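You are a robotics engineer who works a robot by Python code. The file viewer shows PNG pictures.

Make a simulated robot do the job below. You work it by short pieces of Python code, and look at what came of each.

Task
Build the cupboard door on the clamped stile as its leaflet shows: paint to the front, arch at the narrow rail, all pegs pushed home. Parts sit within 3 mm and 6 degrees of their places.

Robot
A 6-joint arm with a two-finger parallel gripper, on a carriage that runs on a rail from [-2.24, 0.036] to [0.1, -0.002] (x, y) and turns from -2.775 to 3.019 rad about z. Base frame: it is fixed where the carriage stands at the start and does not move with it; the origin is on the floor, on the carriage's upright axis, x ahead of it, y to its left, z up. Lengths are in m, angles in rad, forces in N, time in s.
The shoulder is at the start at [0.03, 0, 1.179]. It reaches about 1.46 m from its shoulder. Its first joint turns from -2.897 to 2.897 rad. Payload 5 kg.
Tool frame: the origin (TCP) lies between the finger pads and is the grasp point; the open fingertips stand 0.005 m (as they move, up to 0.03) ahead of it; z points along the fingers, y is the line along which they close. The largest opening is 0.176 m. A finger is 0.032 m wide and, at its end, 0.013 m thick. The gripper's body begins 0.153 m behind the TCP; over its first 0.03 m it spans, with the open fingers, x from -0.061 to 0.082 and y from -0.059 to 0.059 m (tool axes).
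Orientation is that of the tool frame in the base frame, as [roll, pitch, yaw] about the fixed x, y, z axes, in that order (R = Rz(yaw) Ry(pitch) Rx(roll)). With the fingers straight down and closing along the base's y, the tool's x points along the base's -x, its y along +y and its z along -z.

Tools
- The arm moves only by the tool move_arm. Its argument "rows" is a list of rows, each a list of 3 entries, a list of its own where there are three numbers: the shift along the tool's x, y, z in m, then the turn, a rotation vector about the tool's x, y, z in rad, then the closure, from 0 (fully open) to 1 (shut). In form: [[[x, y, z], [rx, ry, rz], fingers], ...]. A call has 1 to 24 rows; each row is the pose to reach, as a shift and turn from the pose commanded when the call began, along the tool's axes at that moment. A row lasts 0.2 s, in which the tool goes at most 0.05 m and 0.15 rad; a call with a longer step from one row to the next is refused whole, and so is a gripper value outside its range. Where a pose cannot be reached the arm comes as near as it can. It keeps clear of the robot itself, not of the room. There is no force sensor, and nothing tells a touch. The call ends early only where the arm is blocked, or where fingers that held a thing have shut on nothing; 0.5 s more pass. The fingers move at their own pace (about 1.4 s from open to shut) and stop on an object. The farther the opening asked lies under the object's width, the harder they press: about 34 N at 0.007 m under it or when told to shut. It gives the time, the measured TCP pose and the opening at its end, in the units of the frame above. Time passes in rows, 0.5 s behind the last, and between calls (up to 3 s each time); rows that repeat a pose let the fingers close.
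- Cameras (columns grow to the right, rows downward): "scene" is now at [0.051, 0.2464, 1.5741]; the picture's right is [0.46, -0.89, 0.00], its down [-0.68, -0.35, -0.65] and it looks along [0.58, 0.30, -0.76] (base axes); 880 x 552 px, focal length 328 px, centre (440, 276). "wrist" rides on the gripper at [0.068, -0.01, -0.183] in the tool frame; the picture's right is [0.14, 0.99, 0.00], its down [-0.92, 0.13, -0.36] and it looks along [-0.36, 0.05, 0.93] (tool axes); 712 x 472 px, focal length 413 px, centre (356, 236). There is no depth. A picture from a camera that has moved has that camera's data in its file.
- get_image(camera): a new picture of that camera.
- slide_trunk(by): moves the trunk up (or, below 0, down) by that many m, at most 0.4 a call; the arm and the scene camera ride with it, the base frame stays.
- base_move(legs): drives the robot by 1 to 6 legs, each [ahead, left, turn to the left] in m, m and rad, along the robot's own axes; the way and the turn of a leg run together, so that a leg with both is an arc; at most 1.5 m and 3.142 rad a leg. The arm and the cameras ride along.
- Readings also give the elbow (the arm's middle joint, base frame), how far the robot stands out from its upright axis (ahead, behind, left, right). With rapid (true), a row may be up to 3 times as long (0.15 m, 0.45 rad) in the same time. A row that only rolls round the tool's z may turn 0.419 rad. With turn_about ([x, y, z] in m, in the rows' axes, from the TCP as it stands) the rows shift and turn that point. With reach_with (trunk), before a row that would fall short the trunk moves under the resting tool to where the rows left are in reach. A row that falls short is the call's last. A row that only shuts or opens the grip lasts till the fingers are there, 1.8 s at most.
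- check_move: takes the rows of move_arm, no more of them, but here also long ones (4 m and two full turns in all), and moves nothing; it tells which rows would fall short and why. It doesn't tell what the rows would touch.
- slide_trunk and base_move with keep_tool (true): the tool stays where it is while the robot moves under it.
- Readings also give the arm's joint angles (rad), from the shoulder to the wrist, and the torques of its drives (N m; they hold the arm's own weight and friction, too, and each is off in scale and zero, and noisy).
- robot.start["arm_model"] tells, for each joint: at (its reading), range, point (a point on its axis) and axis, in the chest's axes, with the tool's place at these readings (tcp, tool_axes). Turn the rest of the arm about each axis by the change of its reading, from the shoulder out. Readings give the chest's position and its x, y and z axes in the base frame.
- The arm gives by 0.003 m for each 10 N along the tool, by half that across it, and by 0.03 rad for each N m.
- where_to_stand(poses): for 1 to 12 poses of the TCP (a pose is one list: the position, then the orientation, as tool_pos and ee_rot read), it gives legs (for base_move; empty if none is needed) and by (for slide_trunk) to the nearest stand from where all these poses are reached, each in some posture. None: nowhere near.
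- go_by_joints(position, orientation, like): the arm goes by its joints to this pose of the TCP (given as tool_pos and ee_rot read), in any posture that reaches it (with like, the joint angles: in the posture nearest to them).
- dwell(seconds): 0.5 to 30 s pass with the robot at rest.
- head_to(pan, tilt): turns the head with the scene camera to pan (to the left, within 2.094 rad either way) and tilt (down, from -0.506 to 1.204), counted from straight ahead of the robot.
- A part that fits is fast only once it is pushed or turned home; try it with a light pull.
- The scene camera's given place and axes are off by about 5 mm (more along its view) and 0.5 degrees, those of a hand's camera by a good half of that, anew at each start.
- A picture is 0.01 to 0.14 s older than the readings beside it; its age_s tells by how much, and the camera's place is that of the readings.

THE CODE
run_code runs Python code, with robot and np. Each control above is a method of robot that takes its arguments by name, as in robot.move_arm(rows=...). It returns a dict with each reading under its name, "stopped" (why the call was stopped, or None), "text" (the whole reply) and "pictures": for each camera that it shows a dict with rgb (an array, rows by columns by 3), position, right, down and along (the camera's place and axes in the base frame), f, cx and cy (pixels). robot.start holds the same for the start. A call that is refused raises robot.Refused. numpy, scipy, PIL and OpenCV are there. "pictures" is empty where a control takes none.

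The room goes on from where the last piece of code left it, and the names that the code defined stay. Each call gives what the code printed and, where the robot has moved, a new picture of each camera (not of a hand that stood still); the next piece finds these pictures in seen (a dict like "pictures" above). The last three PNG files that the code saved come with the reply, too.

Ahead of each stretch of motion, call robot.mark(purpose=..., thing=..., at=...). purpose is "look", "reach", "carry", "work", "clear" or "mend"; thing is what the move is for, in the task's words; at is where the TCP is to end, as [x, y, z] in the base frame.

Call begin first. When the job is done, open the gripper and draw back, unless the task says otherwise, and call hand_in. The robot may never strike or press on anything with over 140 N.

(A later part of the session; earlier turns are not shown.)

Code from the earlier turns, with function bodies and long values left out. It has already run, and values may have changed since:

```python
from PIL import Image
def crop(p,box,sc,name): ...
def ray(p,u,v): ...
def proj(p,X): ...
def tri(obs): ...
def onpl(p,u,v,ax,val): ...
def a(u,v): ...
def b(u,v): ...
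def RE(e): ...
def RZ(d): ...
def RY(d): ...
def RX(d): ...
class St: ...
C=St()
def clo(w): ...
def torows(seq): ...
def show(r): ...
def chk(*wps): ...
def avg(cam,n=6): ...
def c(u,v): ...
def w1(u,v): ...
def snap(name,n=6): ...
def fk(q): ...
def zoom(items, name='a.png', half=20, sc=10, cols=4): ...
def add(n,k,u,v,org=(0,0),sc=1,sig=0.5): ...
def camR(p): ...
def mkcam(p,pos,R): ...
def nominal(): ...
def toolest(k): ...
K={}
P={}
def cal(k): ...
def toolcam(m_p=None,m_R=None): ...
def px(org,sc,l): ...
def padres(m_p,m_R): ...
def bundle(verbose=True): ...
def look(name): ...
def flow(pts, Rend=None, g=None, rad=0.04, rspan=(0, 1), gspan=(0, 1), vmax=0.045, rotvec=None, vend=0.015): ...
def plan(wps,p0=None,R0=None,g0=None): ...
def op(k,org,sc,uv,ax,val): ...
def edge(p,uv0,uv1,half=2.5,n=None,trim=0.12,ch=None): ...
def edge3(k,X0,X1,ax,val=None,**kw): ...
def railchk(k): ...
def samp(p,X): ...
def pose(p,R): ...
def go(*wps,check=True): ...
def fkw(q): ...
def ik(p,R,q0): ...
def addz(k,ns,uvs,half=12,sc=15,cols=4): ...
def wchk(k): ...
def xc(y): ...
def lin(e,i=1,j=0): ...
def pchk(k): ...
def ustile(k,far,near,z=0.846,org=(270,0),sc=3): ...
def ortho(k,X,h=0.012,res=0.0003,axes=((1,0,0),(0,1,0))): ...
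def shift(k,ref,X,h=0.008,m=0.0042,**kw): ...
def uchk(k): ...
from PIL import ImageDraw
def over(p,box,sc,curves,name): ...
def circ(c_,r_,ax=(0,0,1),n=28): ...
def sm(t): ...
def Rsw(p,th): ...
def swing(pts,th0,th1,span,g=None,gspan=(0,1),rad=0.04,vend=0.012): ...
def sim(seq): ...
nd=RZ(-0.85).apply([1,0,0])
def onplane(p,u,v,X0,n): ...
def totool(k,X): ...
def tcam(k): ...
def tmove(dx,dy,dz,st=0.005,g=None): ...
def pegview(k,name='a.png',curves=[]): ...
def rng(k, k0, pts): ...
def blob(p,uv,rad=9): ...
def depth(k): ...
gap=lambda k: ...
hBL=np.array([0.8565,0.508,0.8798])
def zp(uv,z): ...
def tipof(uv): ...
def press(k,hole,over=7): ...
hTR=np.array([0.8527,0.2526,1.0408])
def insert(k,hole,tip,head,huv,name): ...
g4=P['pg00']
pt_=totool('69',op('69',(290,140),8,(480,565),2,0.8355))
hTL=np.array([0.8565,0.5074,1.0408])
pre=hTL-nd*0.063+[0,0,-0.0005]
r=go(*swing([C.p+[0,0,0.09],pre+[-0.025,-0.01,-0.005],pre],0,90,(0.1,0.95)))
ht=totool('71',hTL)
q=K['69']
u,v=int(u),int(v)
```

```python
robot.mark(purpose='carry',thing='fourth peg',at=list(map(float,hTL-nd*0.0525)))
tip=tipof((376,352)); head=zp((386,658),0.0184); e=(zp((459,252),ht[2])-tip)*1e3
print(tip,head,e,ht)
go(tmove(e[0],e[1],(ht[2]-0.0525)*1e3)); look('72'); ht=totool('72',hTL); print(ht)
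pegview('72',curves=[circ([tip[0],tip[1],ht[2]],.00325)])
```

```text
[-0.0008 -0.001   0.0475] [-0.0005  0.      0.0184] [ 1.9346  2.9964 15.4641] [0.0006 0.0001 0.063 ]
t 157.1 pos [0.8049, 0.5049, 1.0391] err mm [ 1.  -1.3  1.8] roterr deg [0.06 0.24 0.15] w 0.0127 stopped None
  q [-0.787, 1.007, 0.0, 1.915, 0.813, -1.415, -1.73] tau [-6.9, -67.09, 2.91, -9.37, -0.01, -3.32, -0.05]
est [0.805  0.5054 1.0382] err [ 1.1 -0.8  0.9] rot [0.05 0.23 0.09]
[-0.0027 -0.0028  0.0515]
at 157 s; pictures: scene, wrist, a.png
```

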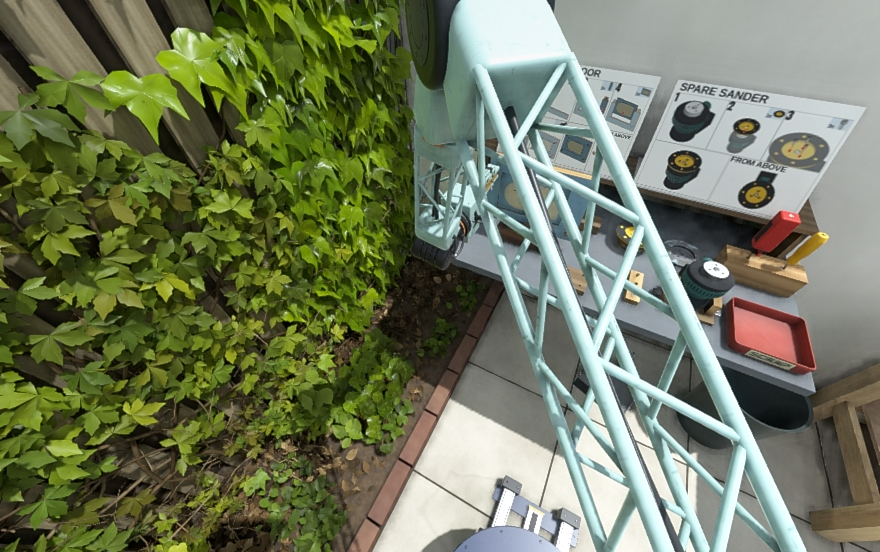

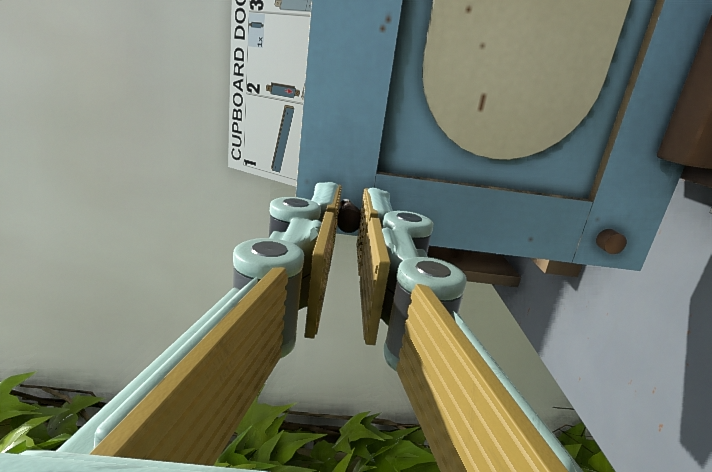

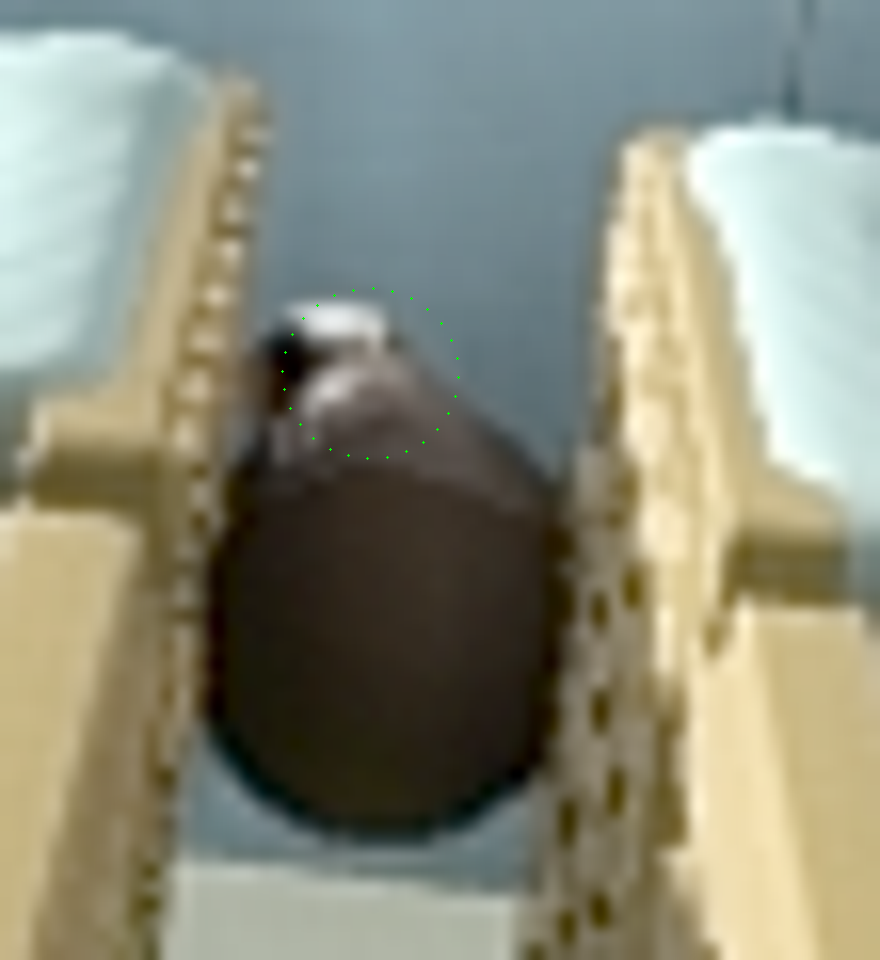

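```python
h=zp((330,382),ht[2]); print(h,tip)
pegview('72',name='a.png',curves=[circ(h,.00325)])
h71=totool('71',hTL)
pegview('71',name='b.png',curves=[circ(zp((459,252),h71[2]),.00325)])
```

```text
[-0.0013 -0.0024  0.0515] [-0.0008 -0.001   0.0475]
at 157 s; pictures: a.png, b.png
```

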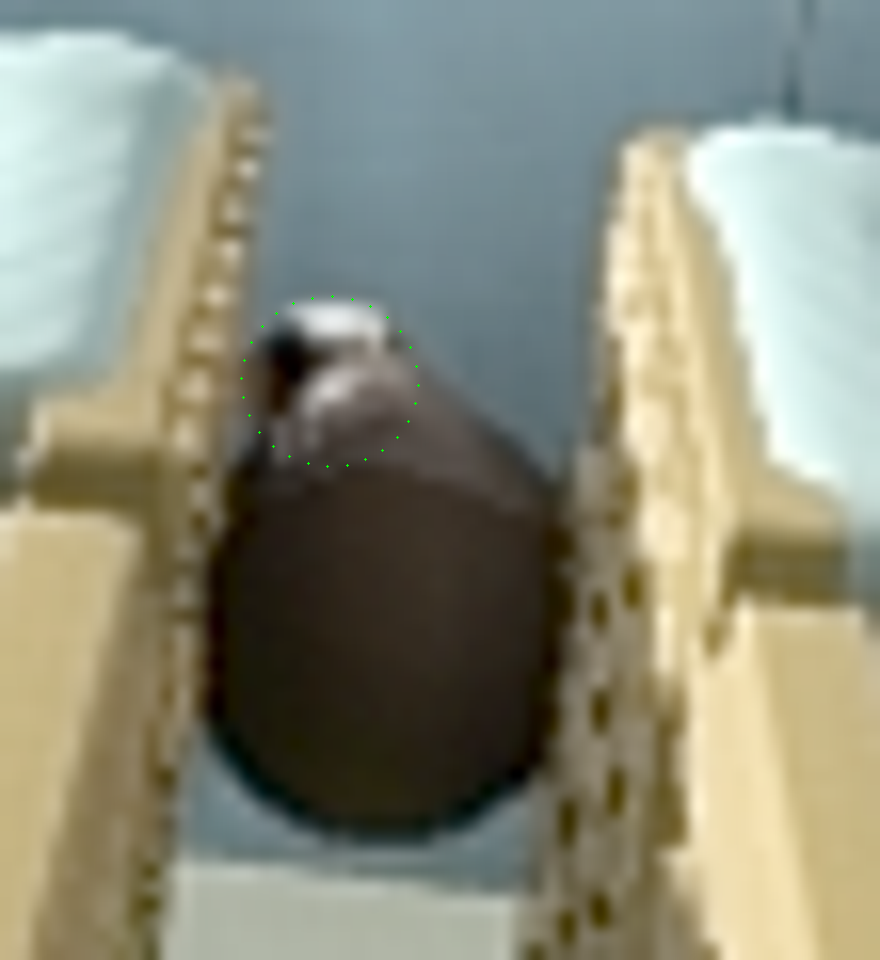

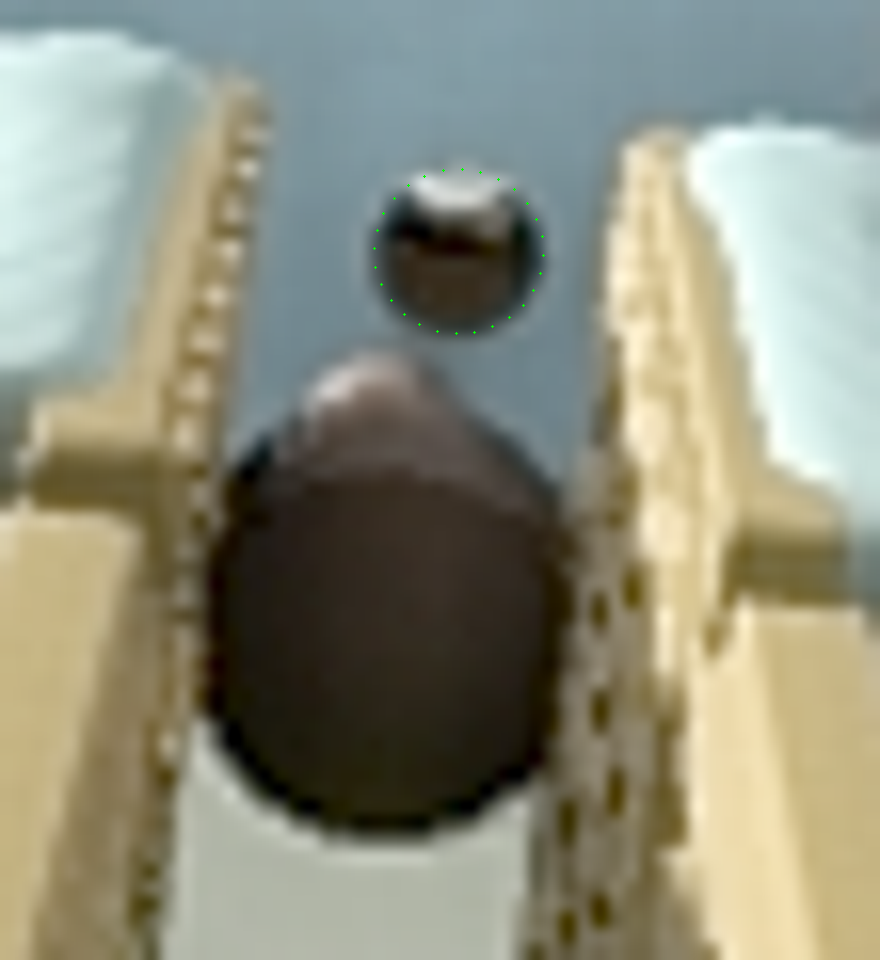

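```python
ok=insert('72',hTL,tip,head,(331,382),'fourth peg'); print(ok)
if ok: press('72',hTL,6.5)
```

```text
corr [-0.4933 -1.4068] range 0.05145674167186817
t 158.1 pos [0.8166, 0.5063, 1.0398] err mm [ 2.2 -0.3  1.1] roterr deg [0.12 0.07 0.04] w 0.0127 stopped None
  q [-0.778, 1.009, 0.0, 1.897, 0.806, -1.403, -1.738] tau [-5.76, -67.99, 2.7, -10.23, -0.27, -3.05, 0.01]
t 159.9 pos [0.8275, 0.5069, 1.0401] err mm [0.1 0.4 1. ] roterr deg [0.12 0.07 0.21] w 0.0127 stopped None
  q [-0.764, 1.014, 0.0, 1.876, 0.792, -1.391, -1.747] tau [-6.07, -65.22, 2.67, -9.41, 0.44, -2.52, -0.08]
est [0.8276 0.5064 1.0397] err [ 0.2 -0.1  0.6] rot [0.1  0.06 0.18]
range in 0.02887171508723258
True
t 160.4 pos [0.8278, 0.5073, 1.0394] err mm [0.4 0.8 0.3] roterr deg [ 0.11 -0.05  0.21] w 0.0216 stopped None
  q [-0.766, 1.016, 0.0, 1.876, 0.794, -1.393, -1.747] tau [-5.6, -69.45, 2.97, -11.09, 0.25, -3.37, -0.04]
est [0.8271 0.5067 1.0392] err [-0.3  0.2  0.1] rot [ 0.13 -0.04  0.17]
t 161.9 pos [0.8146, 0.5058, 1.0398] err mm [ 1.2 -0.9  0.7] roterr deg [0.12 0.07 0.21] w 0.0 stopped None
  q [-0.778, 1.009, 0.0, 1.901, 0.803, -1.407, -1.737] tau [-6.1, -68.14, 2.0, -9.97, 0.19, -3.4, 0.09]
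t 163.2 pos [0.8242, 0.5062, 1.0383] err mm [-0.7 -0.3 -0.8] roterr deg [ 0.11 -0.05  0.21] w 0.0 stopped None
  q [-0.768, 1.014, 0.0, 1.883, 0.794, -1.396, -1.744] tau [-3.26, -68.67, 2.05, -11.37, 0.15, -3.46, -0.02]
est [0.8233 0.5066 1.039 ] err [-1.6  0.1 -0.1] rot [0.15 0.   0.26]
range pressed 0.033153335265898046 (first peg: 0.0372)
at 163 s; pictures: scene, wrist
```

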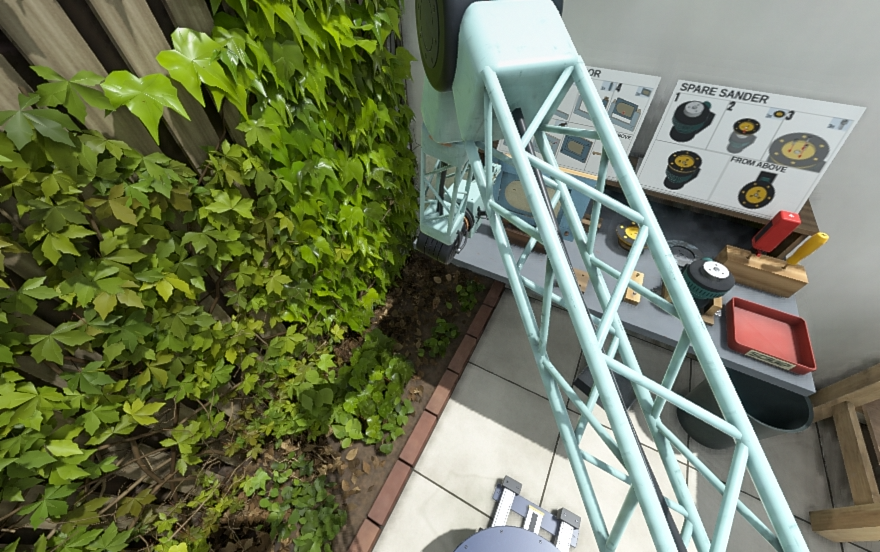

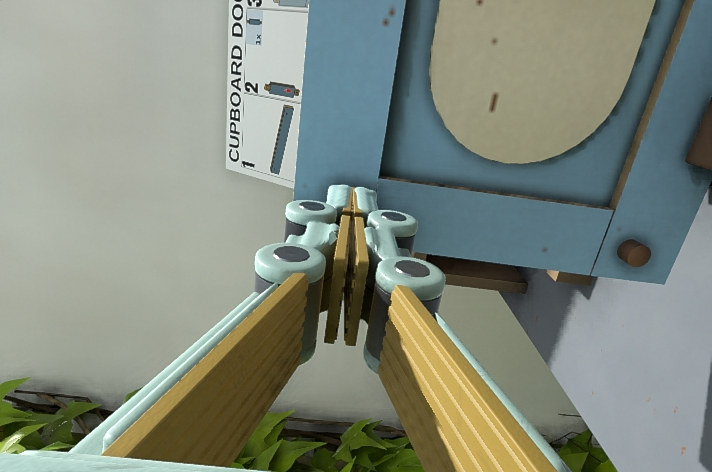

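```python
robot.mark(purpose='clear',thing='fourth peg',at=(C.p-nd*0.05).tolist())
go(tmove(0,0,-9,0.004),tmove(0,0,-41,0.012,clo(0.06)))
look('73')
def topchk(k):
    out=[]
    for y in (0.27,0.376,0.48):
        try: out.append(round(1e3*(np.median(edge3(k,[xc(y)-.01,y-.025,1.0705],[xc(y)-.01,y+.025,1.0705],2,ch=(-1,0,1),half=1.5),0)[0]-xc(y)+.01),1))
        except Exception as ex: out.append(str(ex))
    return out
print(topchk('s73'))
```

```text
t 164.8 pos [0.7844, 0.5074, 1.0397] err mm [0.5 0.3 0.6] roterr deg [ 0.18  0.24 -0.14] w 0.06 stopped None
  q [-0.81, 0.998, 0.0, 1.946, 0.838, -1.435, -1.714] tau [-6.91, -66.63, 2.83, -8.98, 0.12, -3.32, 0.05]
est [0.7841 0.5068 1.0389] err [ 0.2 -0.3 -0.2] rot [ 0.13  0.2  -0.14]
[np.float64(-0.0), np.float64(1.5), np.float64(1.1)]
at 165 s; pictures: scene, wrist
```

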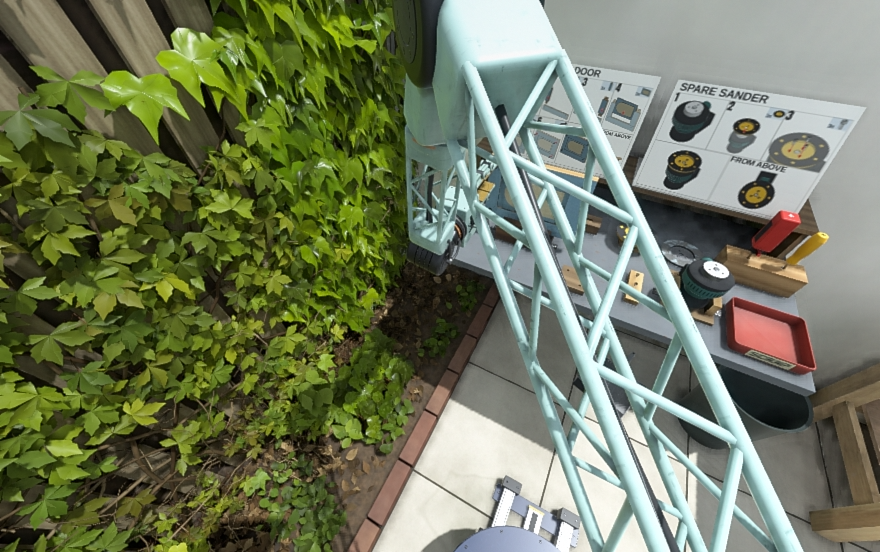

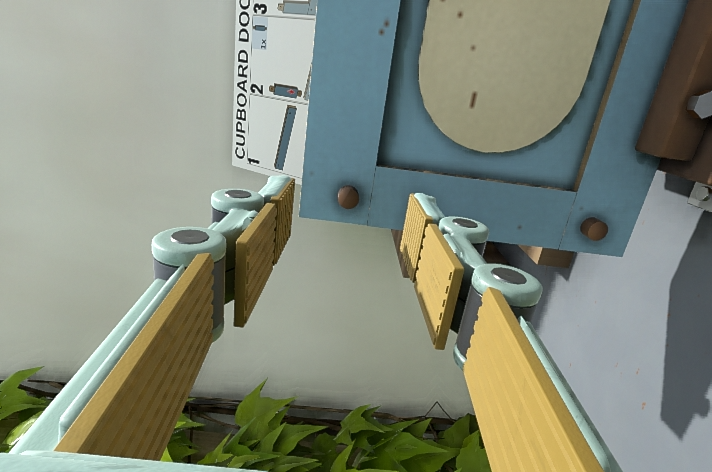

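```python
look('74'); print(topchk('s74'))
for k in ('s69','s70','s71','s72','s72pr','s73'):
    if k in K: print(k,topchk(k))
def headview(k,h,name,half=22,sc=14):
    p=K[k];u,v=proj(p,h-nd*0.0045);box=np.array([int(u)-half,int(v)-half,int(u)+half,int(v)+half])
    im=Image.fromarray(np.clip((p['rgb']/255.)**0.7*255,0,255).astype(np.uint8)).crop(tuple(box)).resize((2*half*sc,2*half*sc),Image.BICUBIC);d=ImageDraw.Draw(im)
    for cv_,col in ((circ(h,.0065,nd),(0,255,0)),(circ(h-nd*0.009,.0065,nd),(255,255,0))):
        for a,b in (proj(p,np.array(cv_))-box[:2])*sc:d.ellipse((a-1,b-1,a+1,b+1),fill=col)
    d.text((3,3),name,fill=(255,0,0))
    return im
ims=[headview('74',hTL,'TL'),headview('74',hBL,'BL')]
out=Image.new('RGB',(sum(i.width for i in ims),ims[0].height))
x=0
for i in ims: out.paste(i,(x,0)); x+=i.width
out.save('a.png')
crop(K['74'],(280,0,712,290),3,'b.png')
```

```text
est [0.7841 0.5068 1.039 ] err [ 0.2 -0.3 -0.1] rot [ 0.13  0.2  -0.14]
[np.float64(0.0), np.float64(1.1), np.float64(1.0)]
s69 [np.float64(0.5), np.float64(-0.0), np.float64(-0.8)]
s70 [np.float64(-0.1), np.float64(-0.7), np.float64(-1.4)]
s71 [np.float64(-0.0), np.float64(-3.5), np.float64(2.8)]
s72 [np.float64(0.0), np.float64(0.3), np.float64(4.1)]
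s72pr [np.float64(4.3), np.float64(0.0), np.float64(6.5)]
s73 [np.float64(-0.0), np.float64(1.5), np.float64(1.1)]
at 165 s; pictures: a.png, b.png
```

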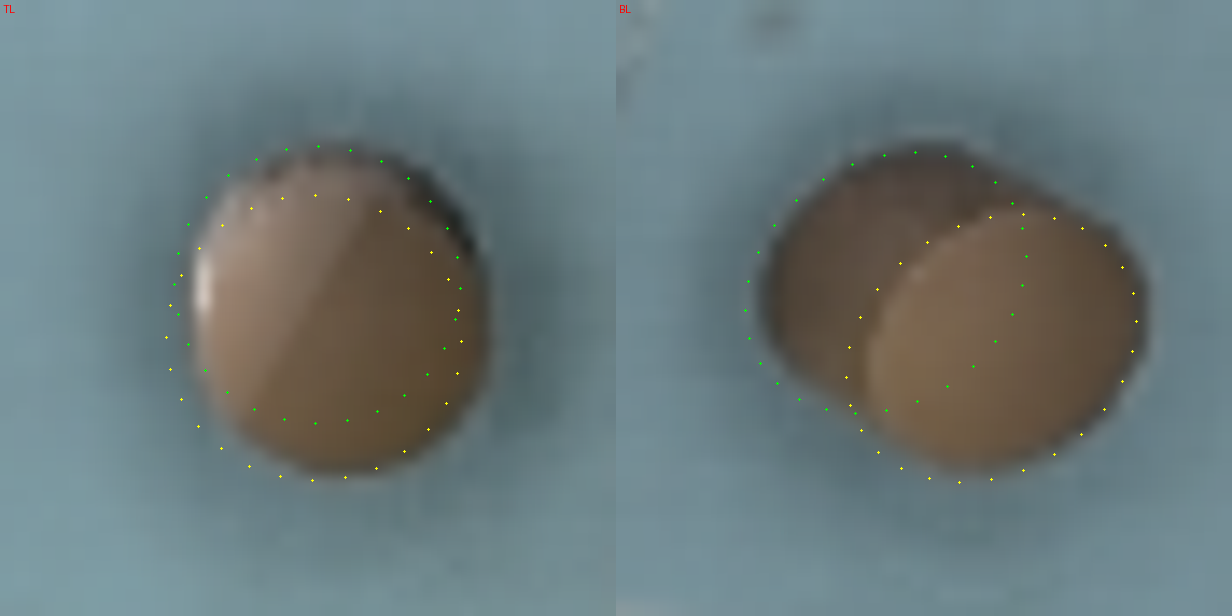

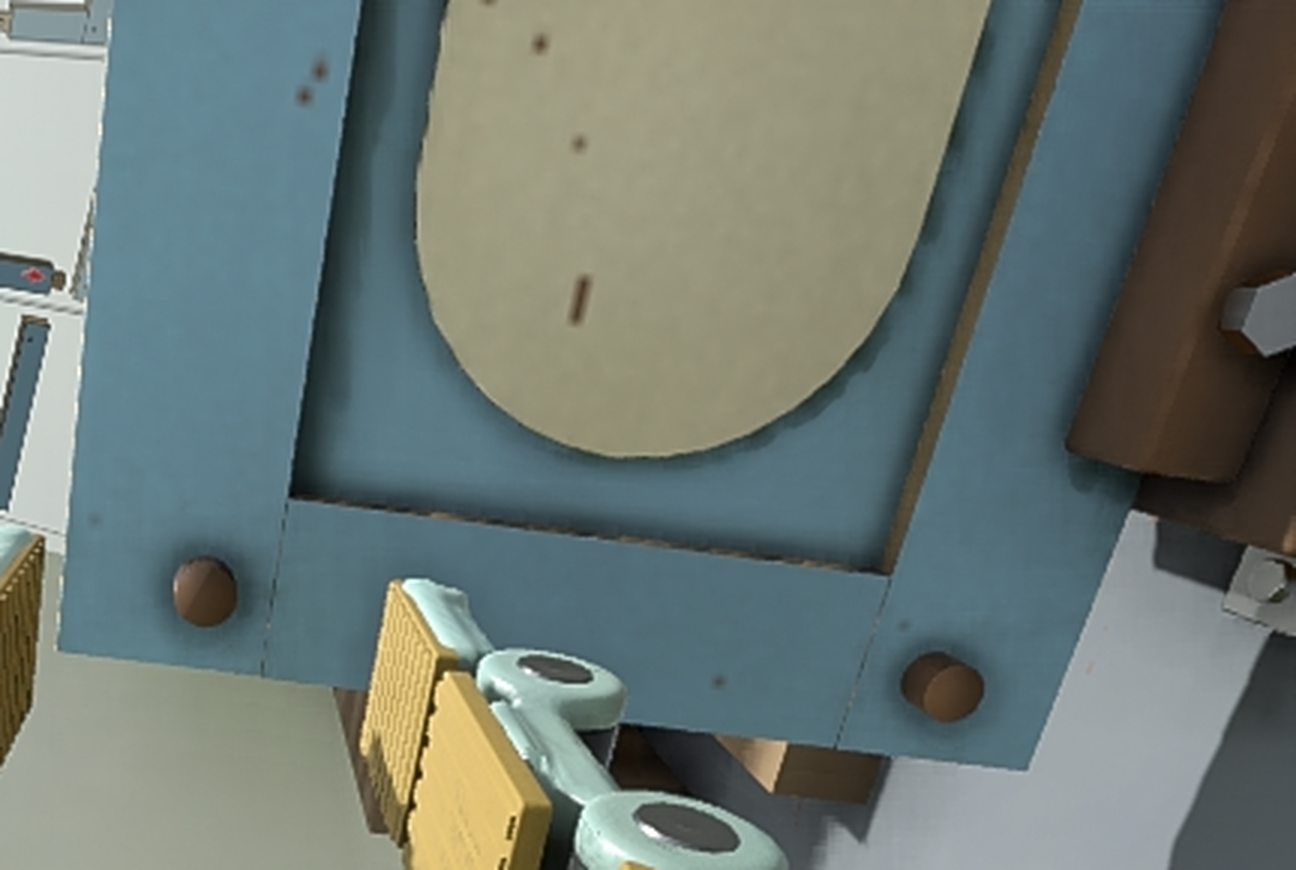

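```python
end=np.array([0.69,0.26,1.10])
robot.mark(purpose='clear',thing='cupboard door',at=end.tolist())
flow([np.array([0.735,0.47,1.05]),end],None,0.0)
look('75'); print(topchk('s75'))
def heads(k,hs,name='a.png',half=18,sc=14):
    ims=[headview(k,h,n,half,sc) for n,h in hs]
    w=ims[0].width;out=Image.new('RGB',(2*w,w*((len(ims)+1)//2)))
    for j,i in enumerate(ims): out.paste(i,((j%2)*w,(j//2)*w))
    out.save(name)
HS=[('TL',hTL),('TR',hTR),('BL',hBL),('BR',np.array(P['hR']))]
heads('75',HS)
crop(K['s75'],(440,120,680,310),5,'b.png')
```

```text
est [0.7841 0.5068 1.039 ] err [ 0.2 -0.3 -0.1] rot [ 0.13  0.2  -0.14]
[np.float64(-0.0), np.float64(1.1), np.float64(3.1)]
at 165 s; pictures: a.png, b.png
```

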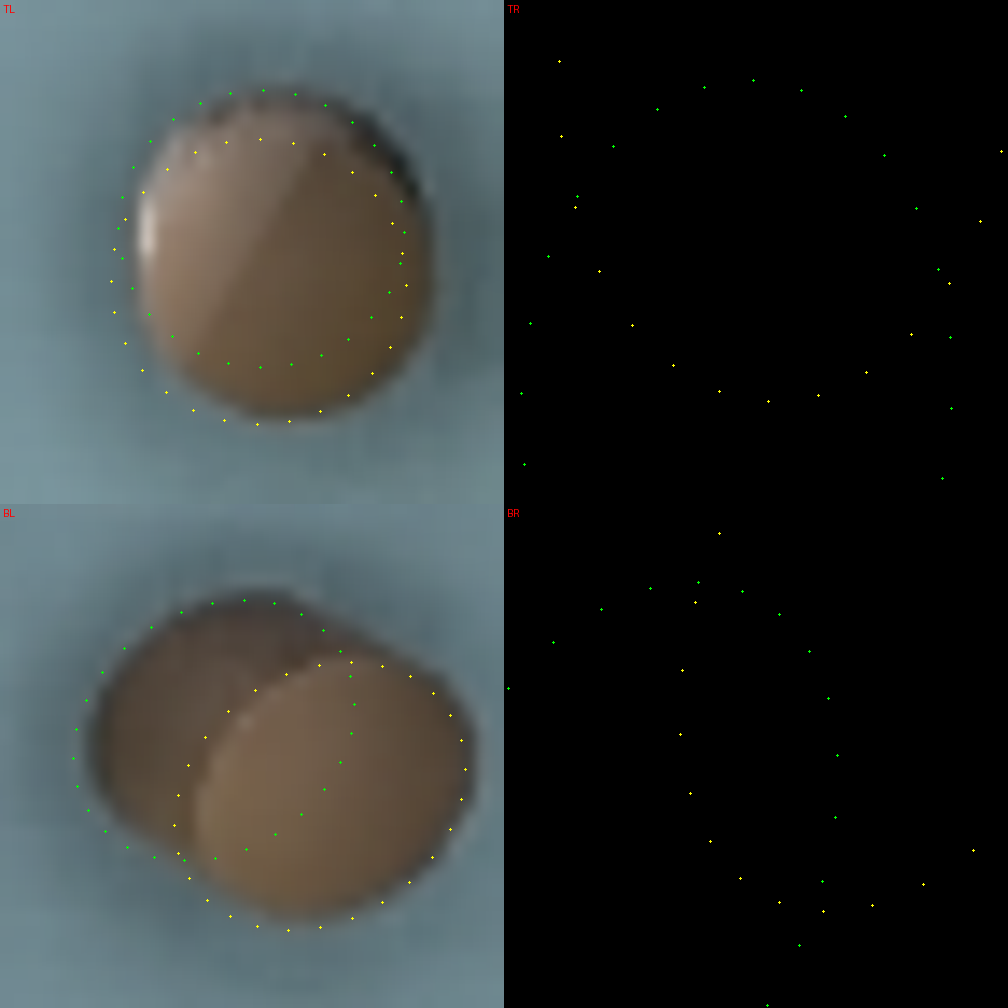

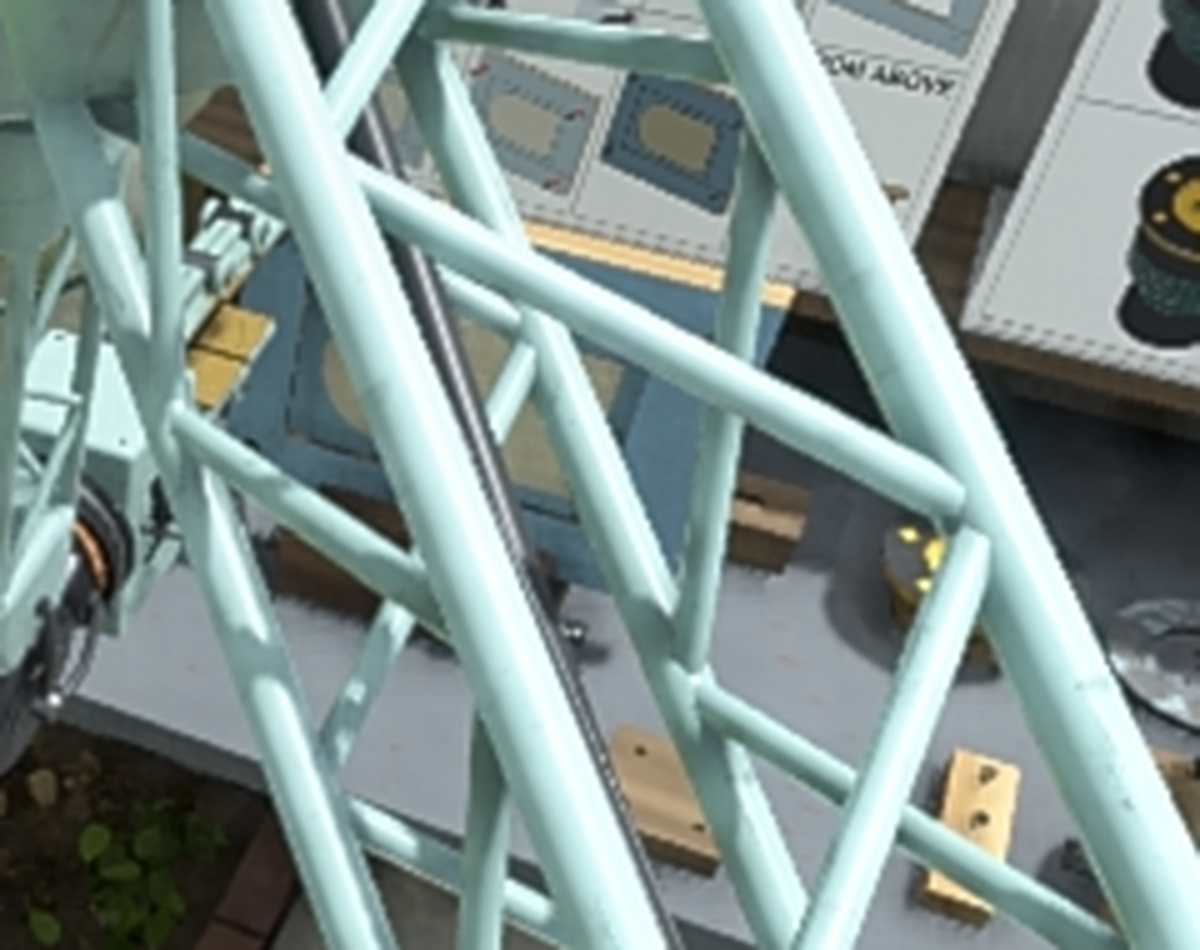

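```python
robot.mark(purpose='clear',thing='cupboard door',at=end.tolist())
go(*flow([np.array([0.735,0.47,1.05]),end],None,0.0))
look('75'); print(topchk('s75'))
heads('75',HS)
crop(K['s75'],(440,120,680,310),5,'b.png')
```

```text
t 166.8 pos [0.6904, 0.2585, 1.0973] err mm [ 0.4 -1.5 -2.7] roterr deg [0.17 0.18 0.55] w 0.1761 stopped None
  q [-0.585, 0.86, 0.0, 2.485, 0.597, -1.737, -1.454] tau [-5.64, -54.77, 2.65, -1.28, 0.83, -3.38, 0.06]
est [0.69   0.2586 1.0969] err [-0.  -1.4 -3.1] rot [0.18 0.17 0.54]
[np.float64(0.8), np.float64(-1.9), np.float64(-2.7)]
at 167 s; pictures: scene, wrist, a.png, b.png
```

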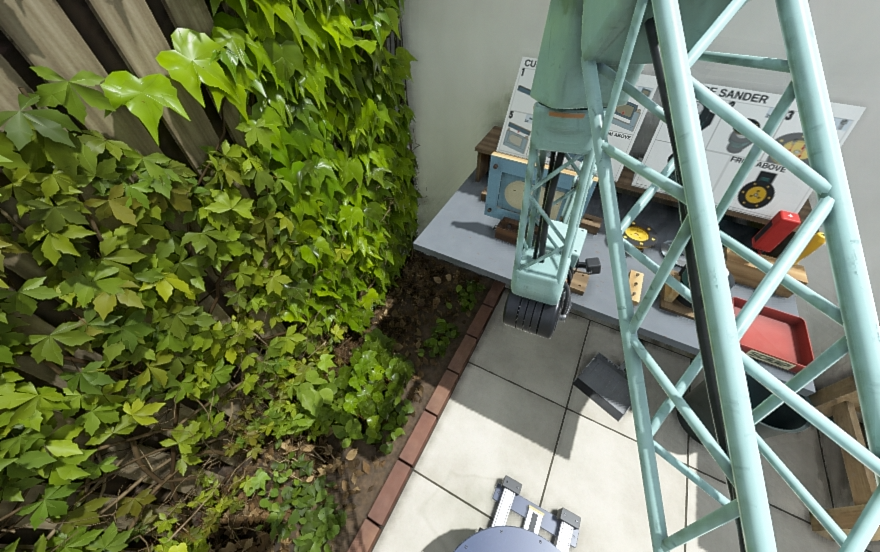

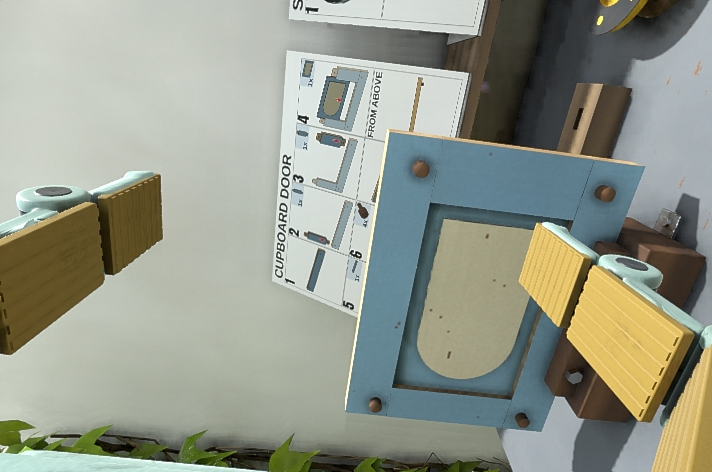

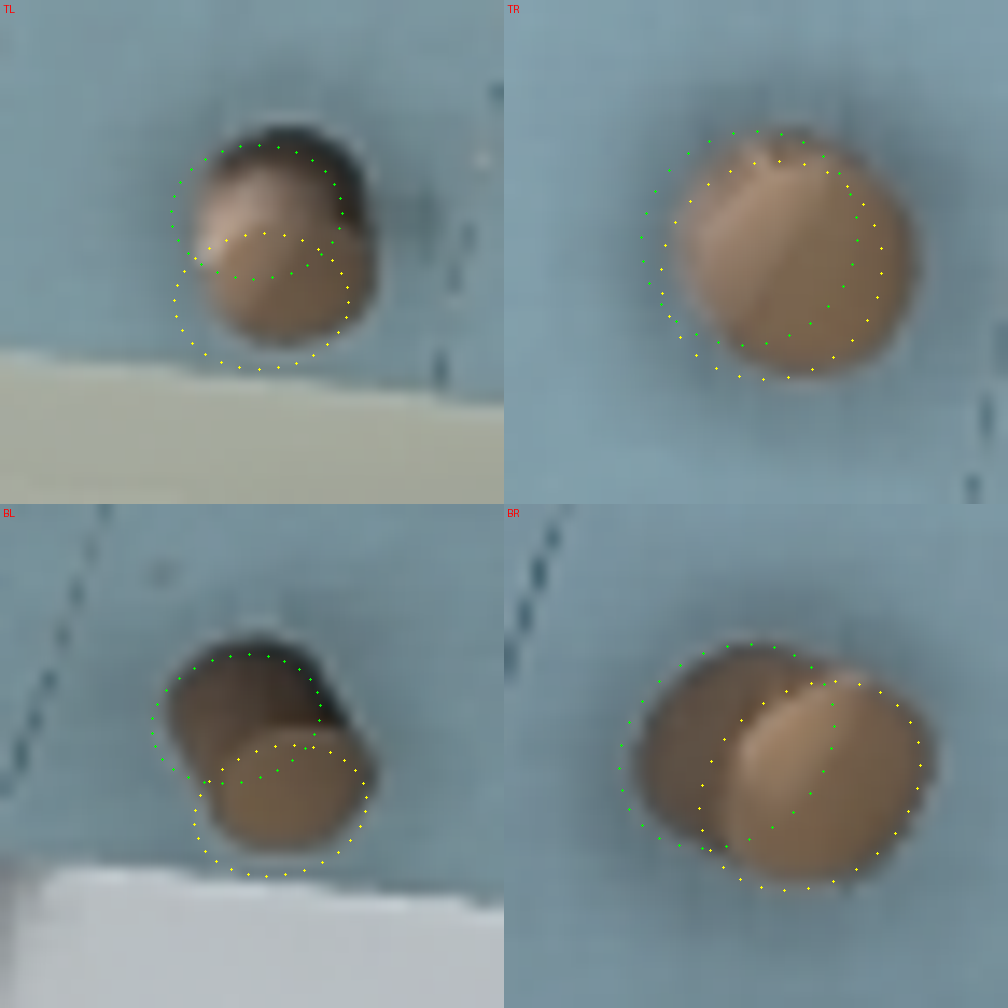

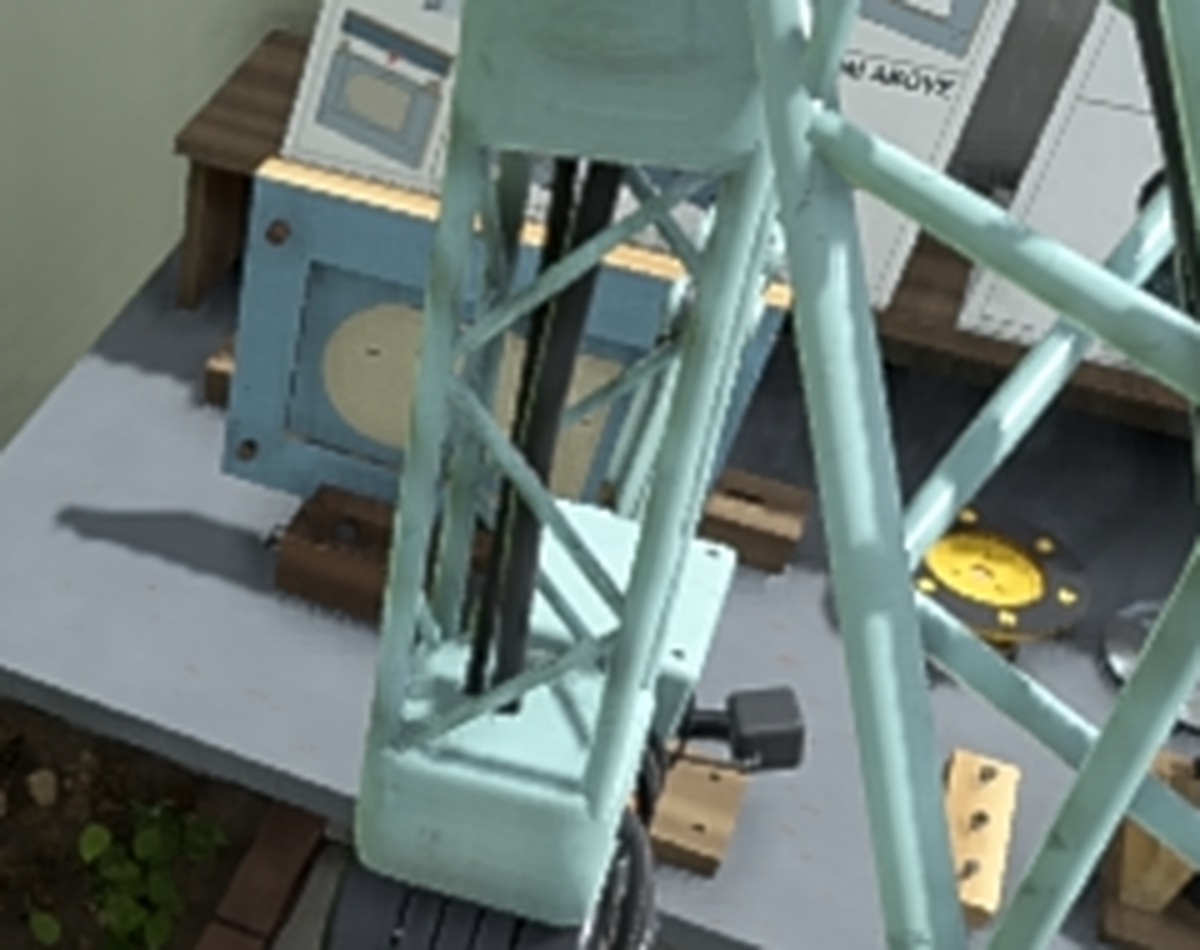

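```python
import cv2
p=K['75']
def F(y,z): return np.array([xc(y)-0.01,y,z])
y0,y1,z0,z1=0.2258,0.5258,0.8505,1.0705
cs=[F(y0,z0),F(y1,z0),F(y1,z1),F(y0,z1)]
zoom([(p,*proj(p,c),n) for c,n in zip(cs,['BR','BL','TL','TR'])],'a.png',half=14,sc=14,cols=2)
# rectified front view
S=3000;W=int(0.34*S);H=int(0.26*S)
src=np.float32([proj(p,c)-0.5 for c in cs]);dst=np.float32([[(y1+0.02-c[1])*S,(z1+0.02-c[2])*S] for c in cs])
Image.fromarray(cv2.warpPerspective(p['rgb'],cv2.getPerspectiveTransform(src,dst),(W,H),flags=cv2.INTER_CUBIC)).save('b.png')
Image.fromarray(p['rgb']).crop((265,40,480,325)).rotate(-90,expand=True).resize((1140,860),Image.LANCZOS).save('c.png')
```

```text
at 167 s; pictures: a.png, b.png, c.png
```

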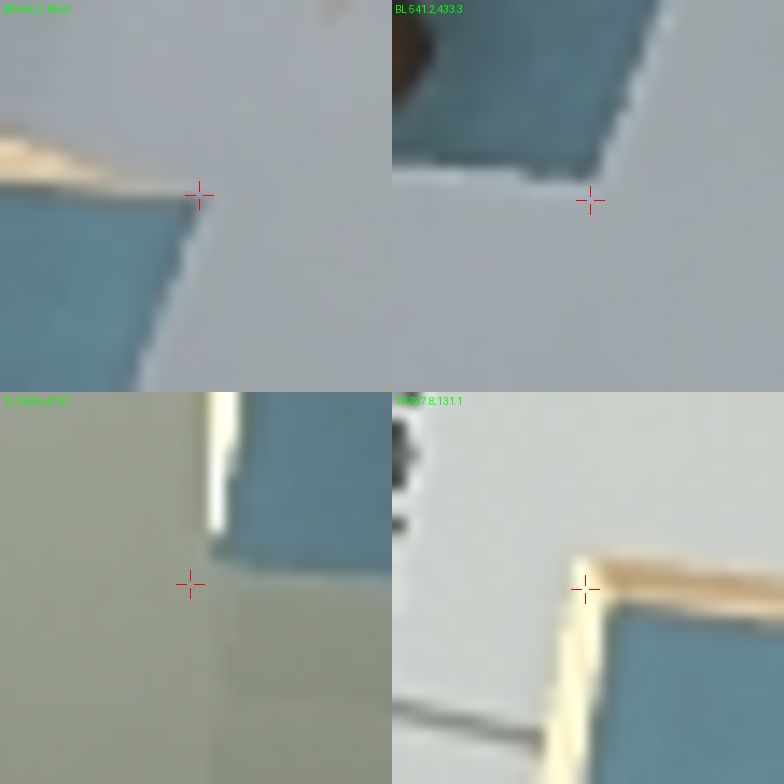

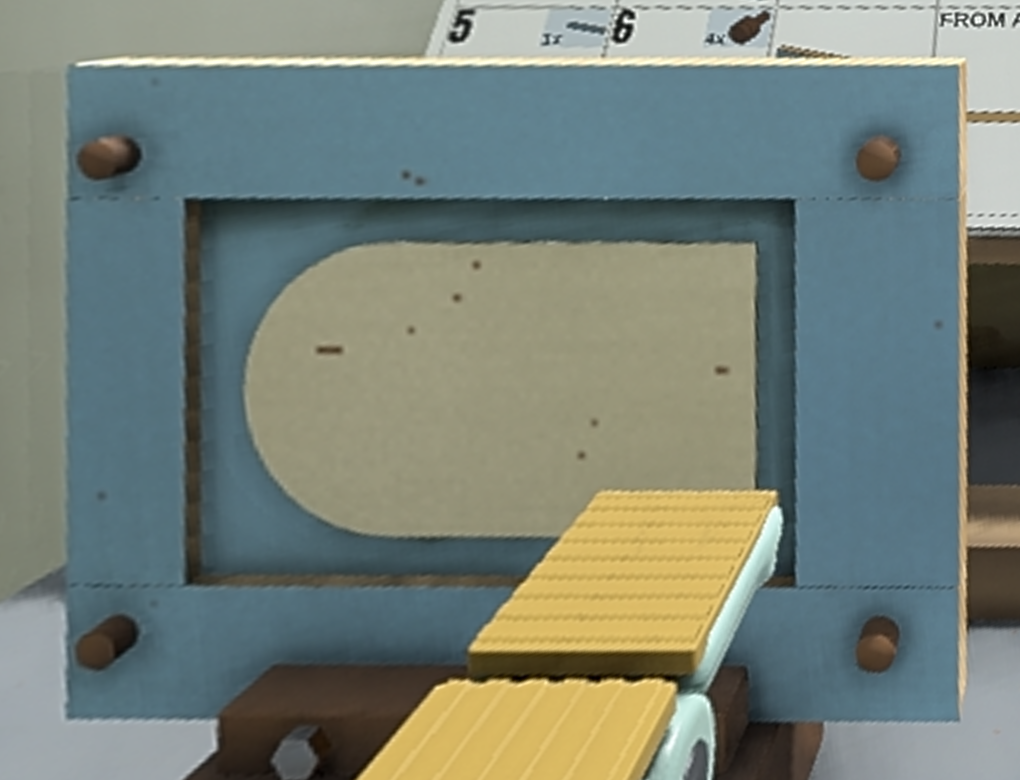

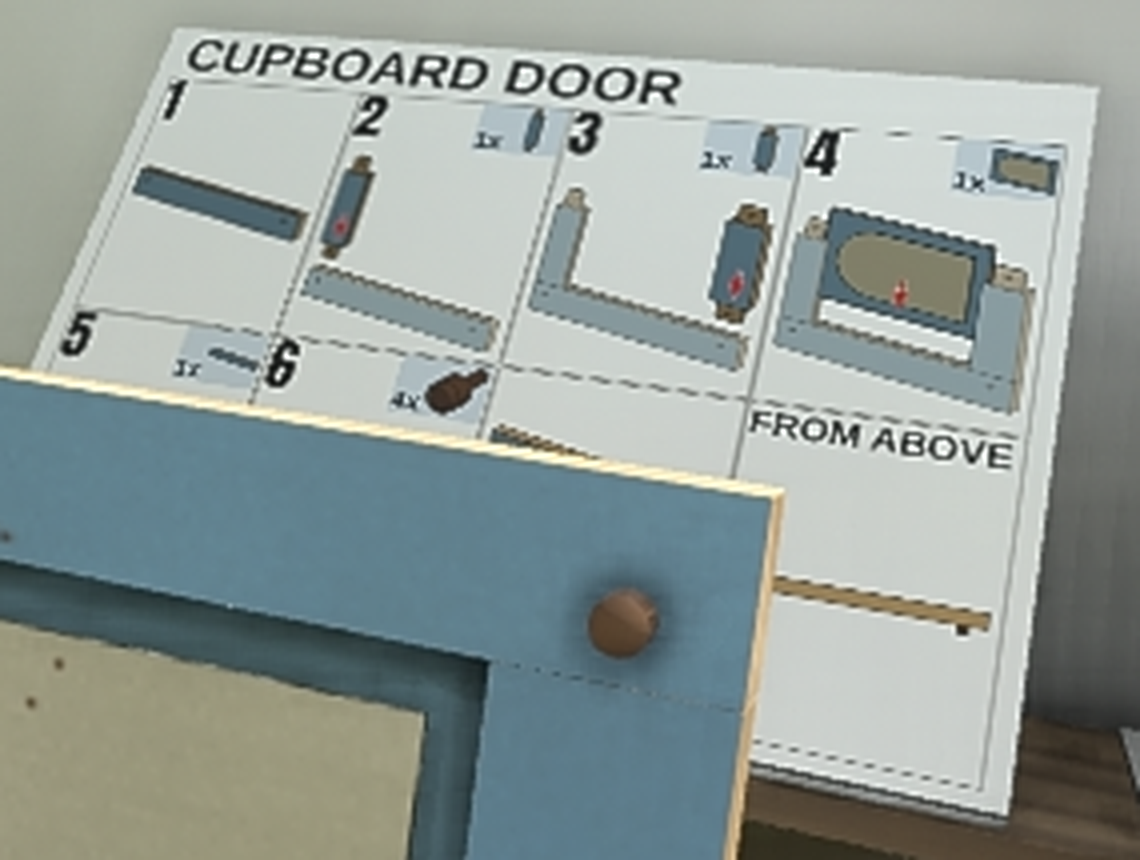

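```python
from scipy.optimize import minimize, least_squares
from scipy.ndimage import map_coordinates
def onface(p,uv,off=0):
    d=p['along']+(uv[0]-p['cx'])/p['f']*p['right']+(uv[1]-p['cy'])/p['f']*p['down']
    t=((F(y0,z0)-nd*off-p['position'])@nd)/(d@nd);return p['position']+t*d
def rect(p,h,half=0.036,S=7000):
    n=int(2*half*S);a=(np.arange(n)+.5)/S-half
    Y,Z=np.meshgrid(h[1]-a,h[2]-a);X=np.stack([xc(Y)-.01,Y,Z],-1);uv=proj(p,X)
    im=np.stack([map_coordinates(p['rgb'][:,:,j].astype(float),[uv[...,1]-.5,uv[...,0]-.5],order=3) for j in range(3)],-1)
    return Image.fromarray(np.clip(im,0,255).astype(np.uint8))
for k,p in K.items():
    if not k.startswith('s') and 'tp' in p:
        vis=[n for n,h in HS if (h-p['position'])@p['along']>0 and 0<proj(p,h)[0]<712 and 0<proj(p,h)[1]<472]
        print(k,p['tp'].round(3),vis)
```

```text
0 [0.588 0.309 1.152] ['TR', 'BL', 'BR']
1 [0.908 0.371 1.178] []
2 [1.017 0.192 1.06 ] ['TR', 'BL', 'BR']
3 [1.013 0.199 0.952] ['BR']
4 [1.012 0.199 0.952] ['BR']
5 [0.866 0.506 1.052] ['TL', 'BL']
6 [0.866 0.508 1.039] ['TL', 'BL']
7 [0.867 0.508 1.041] ['TL', 'BL']
8 [0.866 0.509 1.03 ] ['TL', 'BL']
9 [0.865 0.508 1.014] ['TL', 'BL']
10 [0.865 0.507 1.017] ['TL', 'BL']
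11 [0.983 0.54  1.101] ['TL', 'BL']
12 [0.984 0.54  1.101] ['TL', 'BL']
13 [1.064 0.539 1.101] ['TL', 'BL']
14 [1.014 0.543 1.073] ['TL', 'BL']
15 [1.015 0.543 0.955] ['BL']
16 [1.015 0.543 0.953] ['BL']
17 [0.861 0.254 1.052] ['TR', 'BR']
18 [0.863 0.253 1.044] ['TR', 'BR']
19 [0.862 0.254 1.014] ['TR', 'BR']
20 [0.894 0.28  1.131] ['TR', 'BR']
21 [1.011 0.373 1.039] ['TL', 'BL', 'BR']
22 [1.01  0.374 0.972] ['BL', 'BR']
23 [1.01  0.374 0.972] ['BL', 'BR']
24 [0.864 0.386 1.217] ['TL', 'BL', 'BR']
25 [0.865 0.383 1.187] ['TL', 'BL', 'BR']
26 [0.866 0.383 1.044] ['TL', 'BL']
27 [0.741 0.513 1.03 ] ['TL', 'BL']
28 [0.741 0.514 0.842] ['BL']
29 [0.742 0.514 0.842] ['BL']
30 [0.758 0.42  0.843] ['BL']
31 [0.758 0.42  0.843] ['BL']
32 [0.865 0.375 1.107] ['TL', 'BL', 'BR']
33 [0.865 0.374 1.101] ['TL', 'BL', 'BR']
34 [0.863 0.375 1.068] ['TL', 'BL', 'BR']
35 [0.865 0.376 1.13 ] ['TL', 'BL', 'BR']
36 [0.716 0.378 1.129] ['TL', 'BL']
37 [0.758 0.209 0.901] ['BR']
38 [0.759 0.21  0.855] ['BR']
39 [0.759 0.211 0.854] ['BR']
40 [0.786 0.254 0.883] ['TL', 'TR', 'BR']
41 [0.8   0.255 0.879] ['TR', 'BR']
42 [0.813 0.254 0.88 ] ['TR', 'BR']
43 [0.825 0.253 0.879] ['TR', 'BR']
44 [0.823 0.253 0.88 ] ['TR', 'BR']
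45 [0.818 0.254 0.88 ] ['TR', 'BR']
46 [0.824 0.253 0.88 ] ['TR', 'BR']
47 [0.82  0.254 0.879] ['TR', 'BR']
48 [0.824 0.254 0.879] ['TR', 'BR']
49 [0.822 0.253 0.879] ['TR', 'BR']
50 [0.824 0.253 0.88 ] ['TR', 'BR']
51 [0.82  0.253 0.879] ['TR', 'BR']
52 [0.824 0.252 0.879] ['TR', 'BR']
53 [0.809 0.252 0.88 ] ['TR', 'BR']
54 [0.815 0.253 0.879] ['TR', 'BR']
55 [0.815 0.253 0.879] ['TR', 'BR']
56 [0.824 0.253 0.88 ] ['TR', 'BR']
57 [0.824 0.253 0.88 ] ['TR', 'BR']
58 [0.819 0.253 0.879] ['TR', 'BR']
59 [0.825 0.254 0.88 ] ['TR', 'BR']
60 [0.715 0.21  0.873] ['BR']
61 [0.713 0.21  0.854] ['BR']
62 [0.796 0.509 0.879] ['TL', 'BL']
63 [0.805 0.507 0.879] ['TL', 'BL']
63in [0.829 0.507 0.88 ] ['TL', 'BL']
63op [0.827 0.507 0.881] ['TL', 'BL']
63pr [0.82  0.508 0.881] ['TL', 'BL']
64 [0.758 0.165 0.872] ['BR']
65 [0.759 0.168 0.854] ['BR']
66 [0.789 0.254 1.041] ['TR', 'BR']
67 [0.801 0.255 1.041] ['TR', 'BR']
67in [0.825 0.254 1.04 ] ['TR', 'BR']
67op [0.826 0.256 1.039] ['TR', 'BR']
67pr [0.82  0.256 1.04 ] ['TR', 'BR']
68 [0.788 0.255 1.038] ['TR', 'BR']
69 [0.714 0.167 0.872] ['BR']
70 [0.714 0.165 0.855] ['BR']
71 [0.794 0.509 1.041] ['TL', 'BL']
72 [0.805 0.505 1.038] ['TL', 'BL']
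72in [0.828 0.506 1.04 ] ['TL', 'BL']
72op [0.827 0.507 1.039] ['TL', 'BL']
72pr [0.823 0.507 1.039] ['TL', 'BL']
73 [0.784 0.507 1.039] ['TL', 'BL']
74 [0.784 0.507 1.039] ['TL', 'BL']
75 [0.69  0.259 1.097] ['TL', 'TR', 'BL', 'BR']
at 167 s; pictures: none, as the robot has not moved
```

```python
ref={'TL':'71','TR':'66','BL':'62','BR':'40'}
half=0.034;S=4500;n=int(2*half*S)
out=Image.new('RGB',(4*n,2*n))
for j,(nm,h) in enumerate(HS):
    out.paste(rect(K[ref[nm]],h,half,S),(j*n,0));out.paste(rect(K['75'],h,half,S),(j*n,n))
out.save('a.png')
def corner(k,nm,L=(0.002,0.02),Lz=(0.002,0.02)):
    p=K[k];yy,sy=(y1,-1) if nm[1]=='L' else (y0,1);zz,sz=(z1,-1) if nm[0]=='T' else (z0,1)
    for it in range(2):
        e=edge(p,proj(p,F(yy+sy*L[0],zz)),proj(p,F(yy+sy*L[1],zz)),half=4,ch=(-1,0,1));zn=np.median([onface(p,u)[2] for u in e])
        e=edge(p,proj(p,F(yy,zz+sz*Lz[0])),proj(p,F(yy,zz+sz*Lz[1])),half=4,ch=(-1,0,1));yn=np.median([onface(p,u)[1] for u in e])
        yy,zz=yn,zn
    return np.array([yy,zz])
for nm,h in HS: print(nm,corner(ref[nm],nm),corner('75',nm,(0.002,0.045),(0.002,0.045)))
```

```text
TL [0.5255 1.0681] [0.5234 1.0685]
TR [0.2268 1.0704] [0.2263 1.0688]
BL [0.5239 0.851 ] [0.5235 0.851 ]
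BR [0.2264 0.8497] [0.2265 0.8501]
at 167 s; pictures: a.png
```

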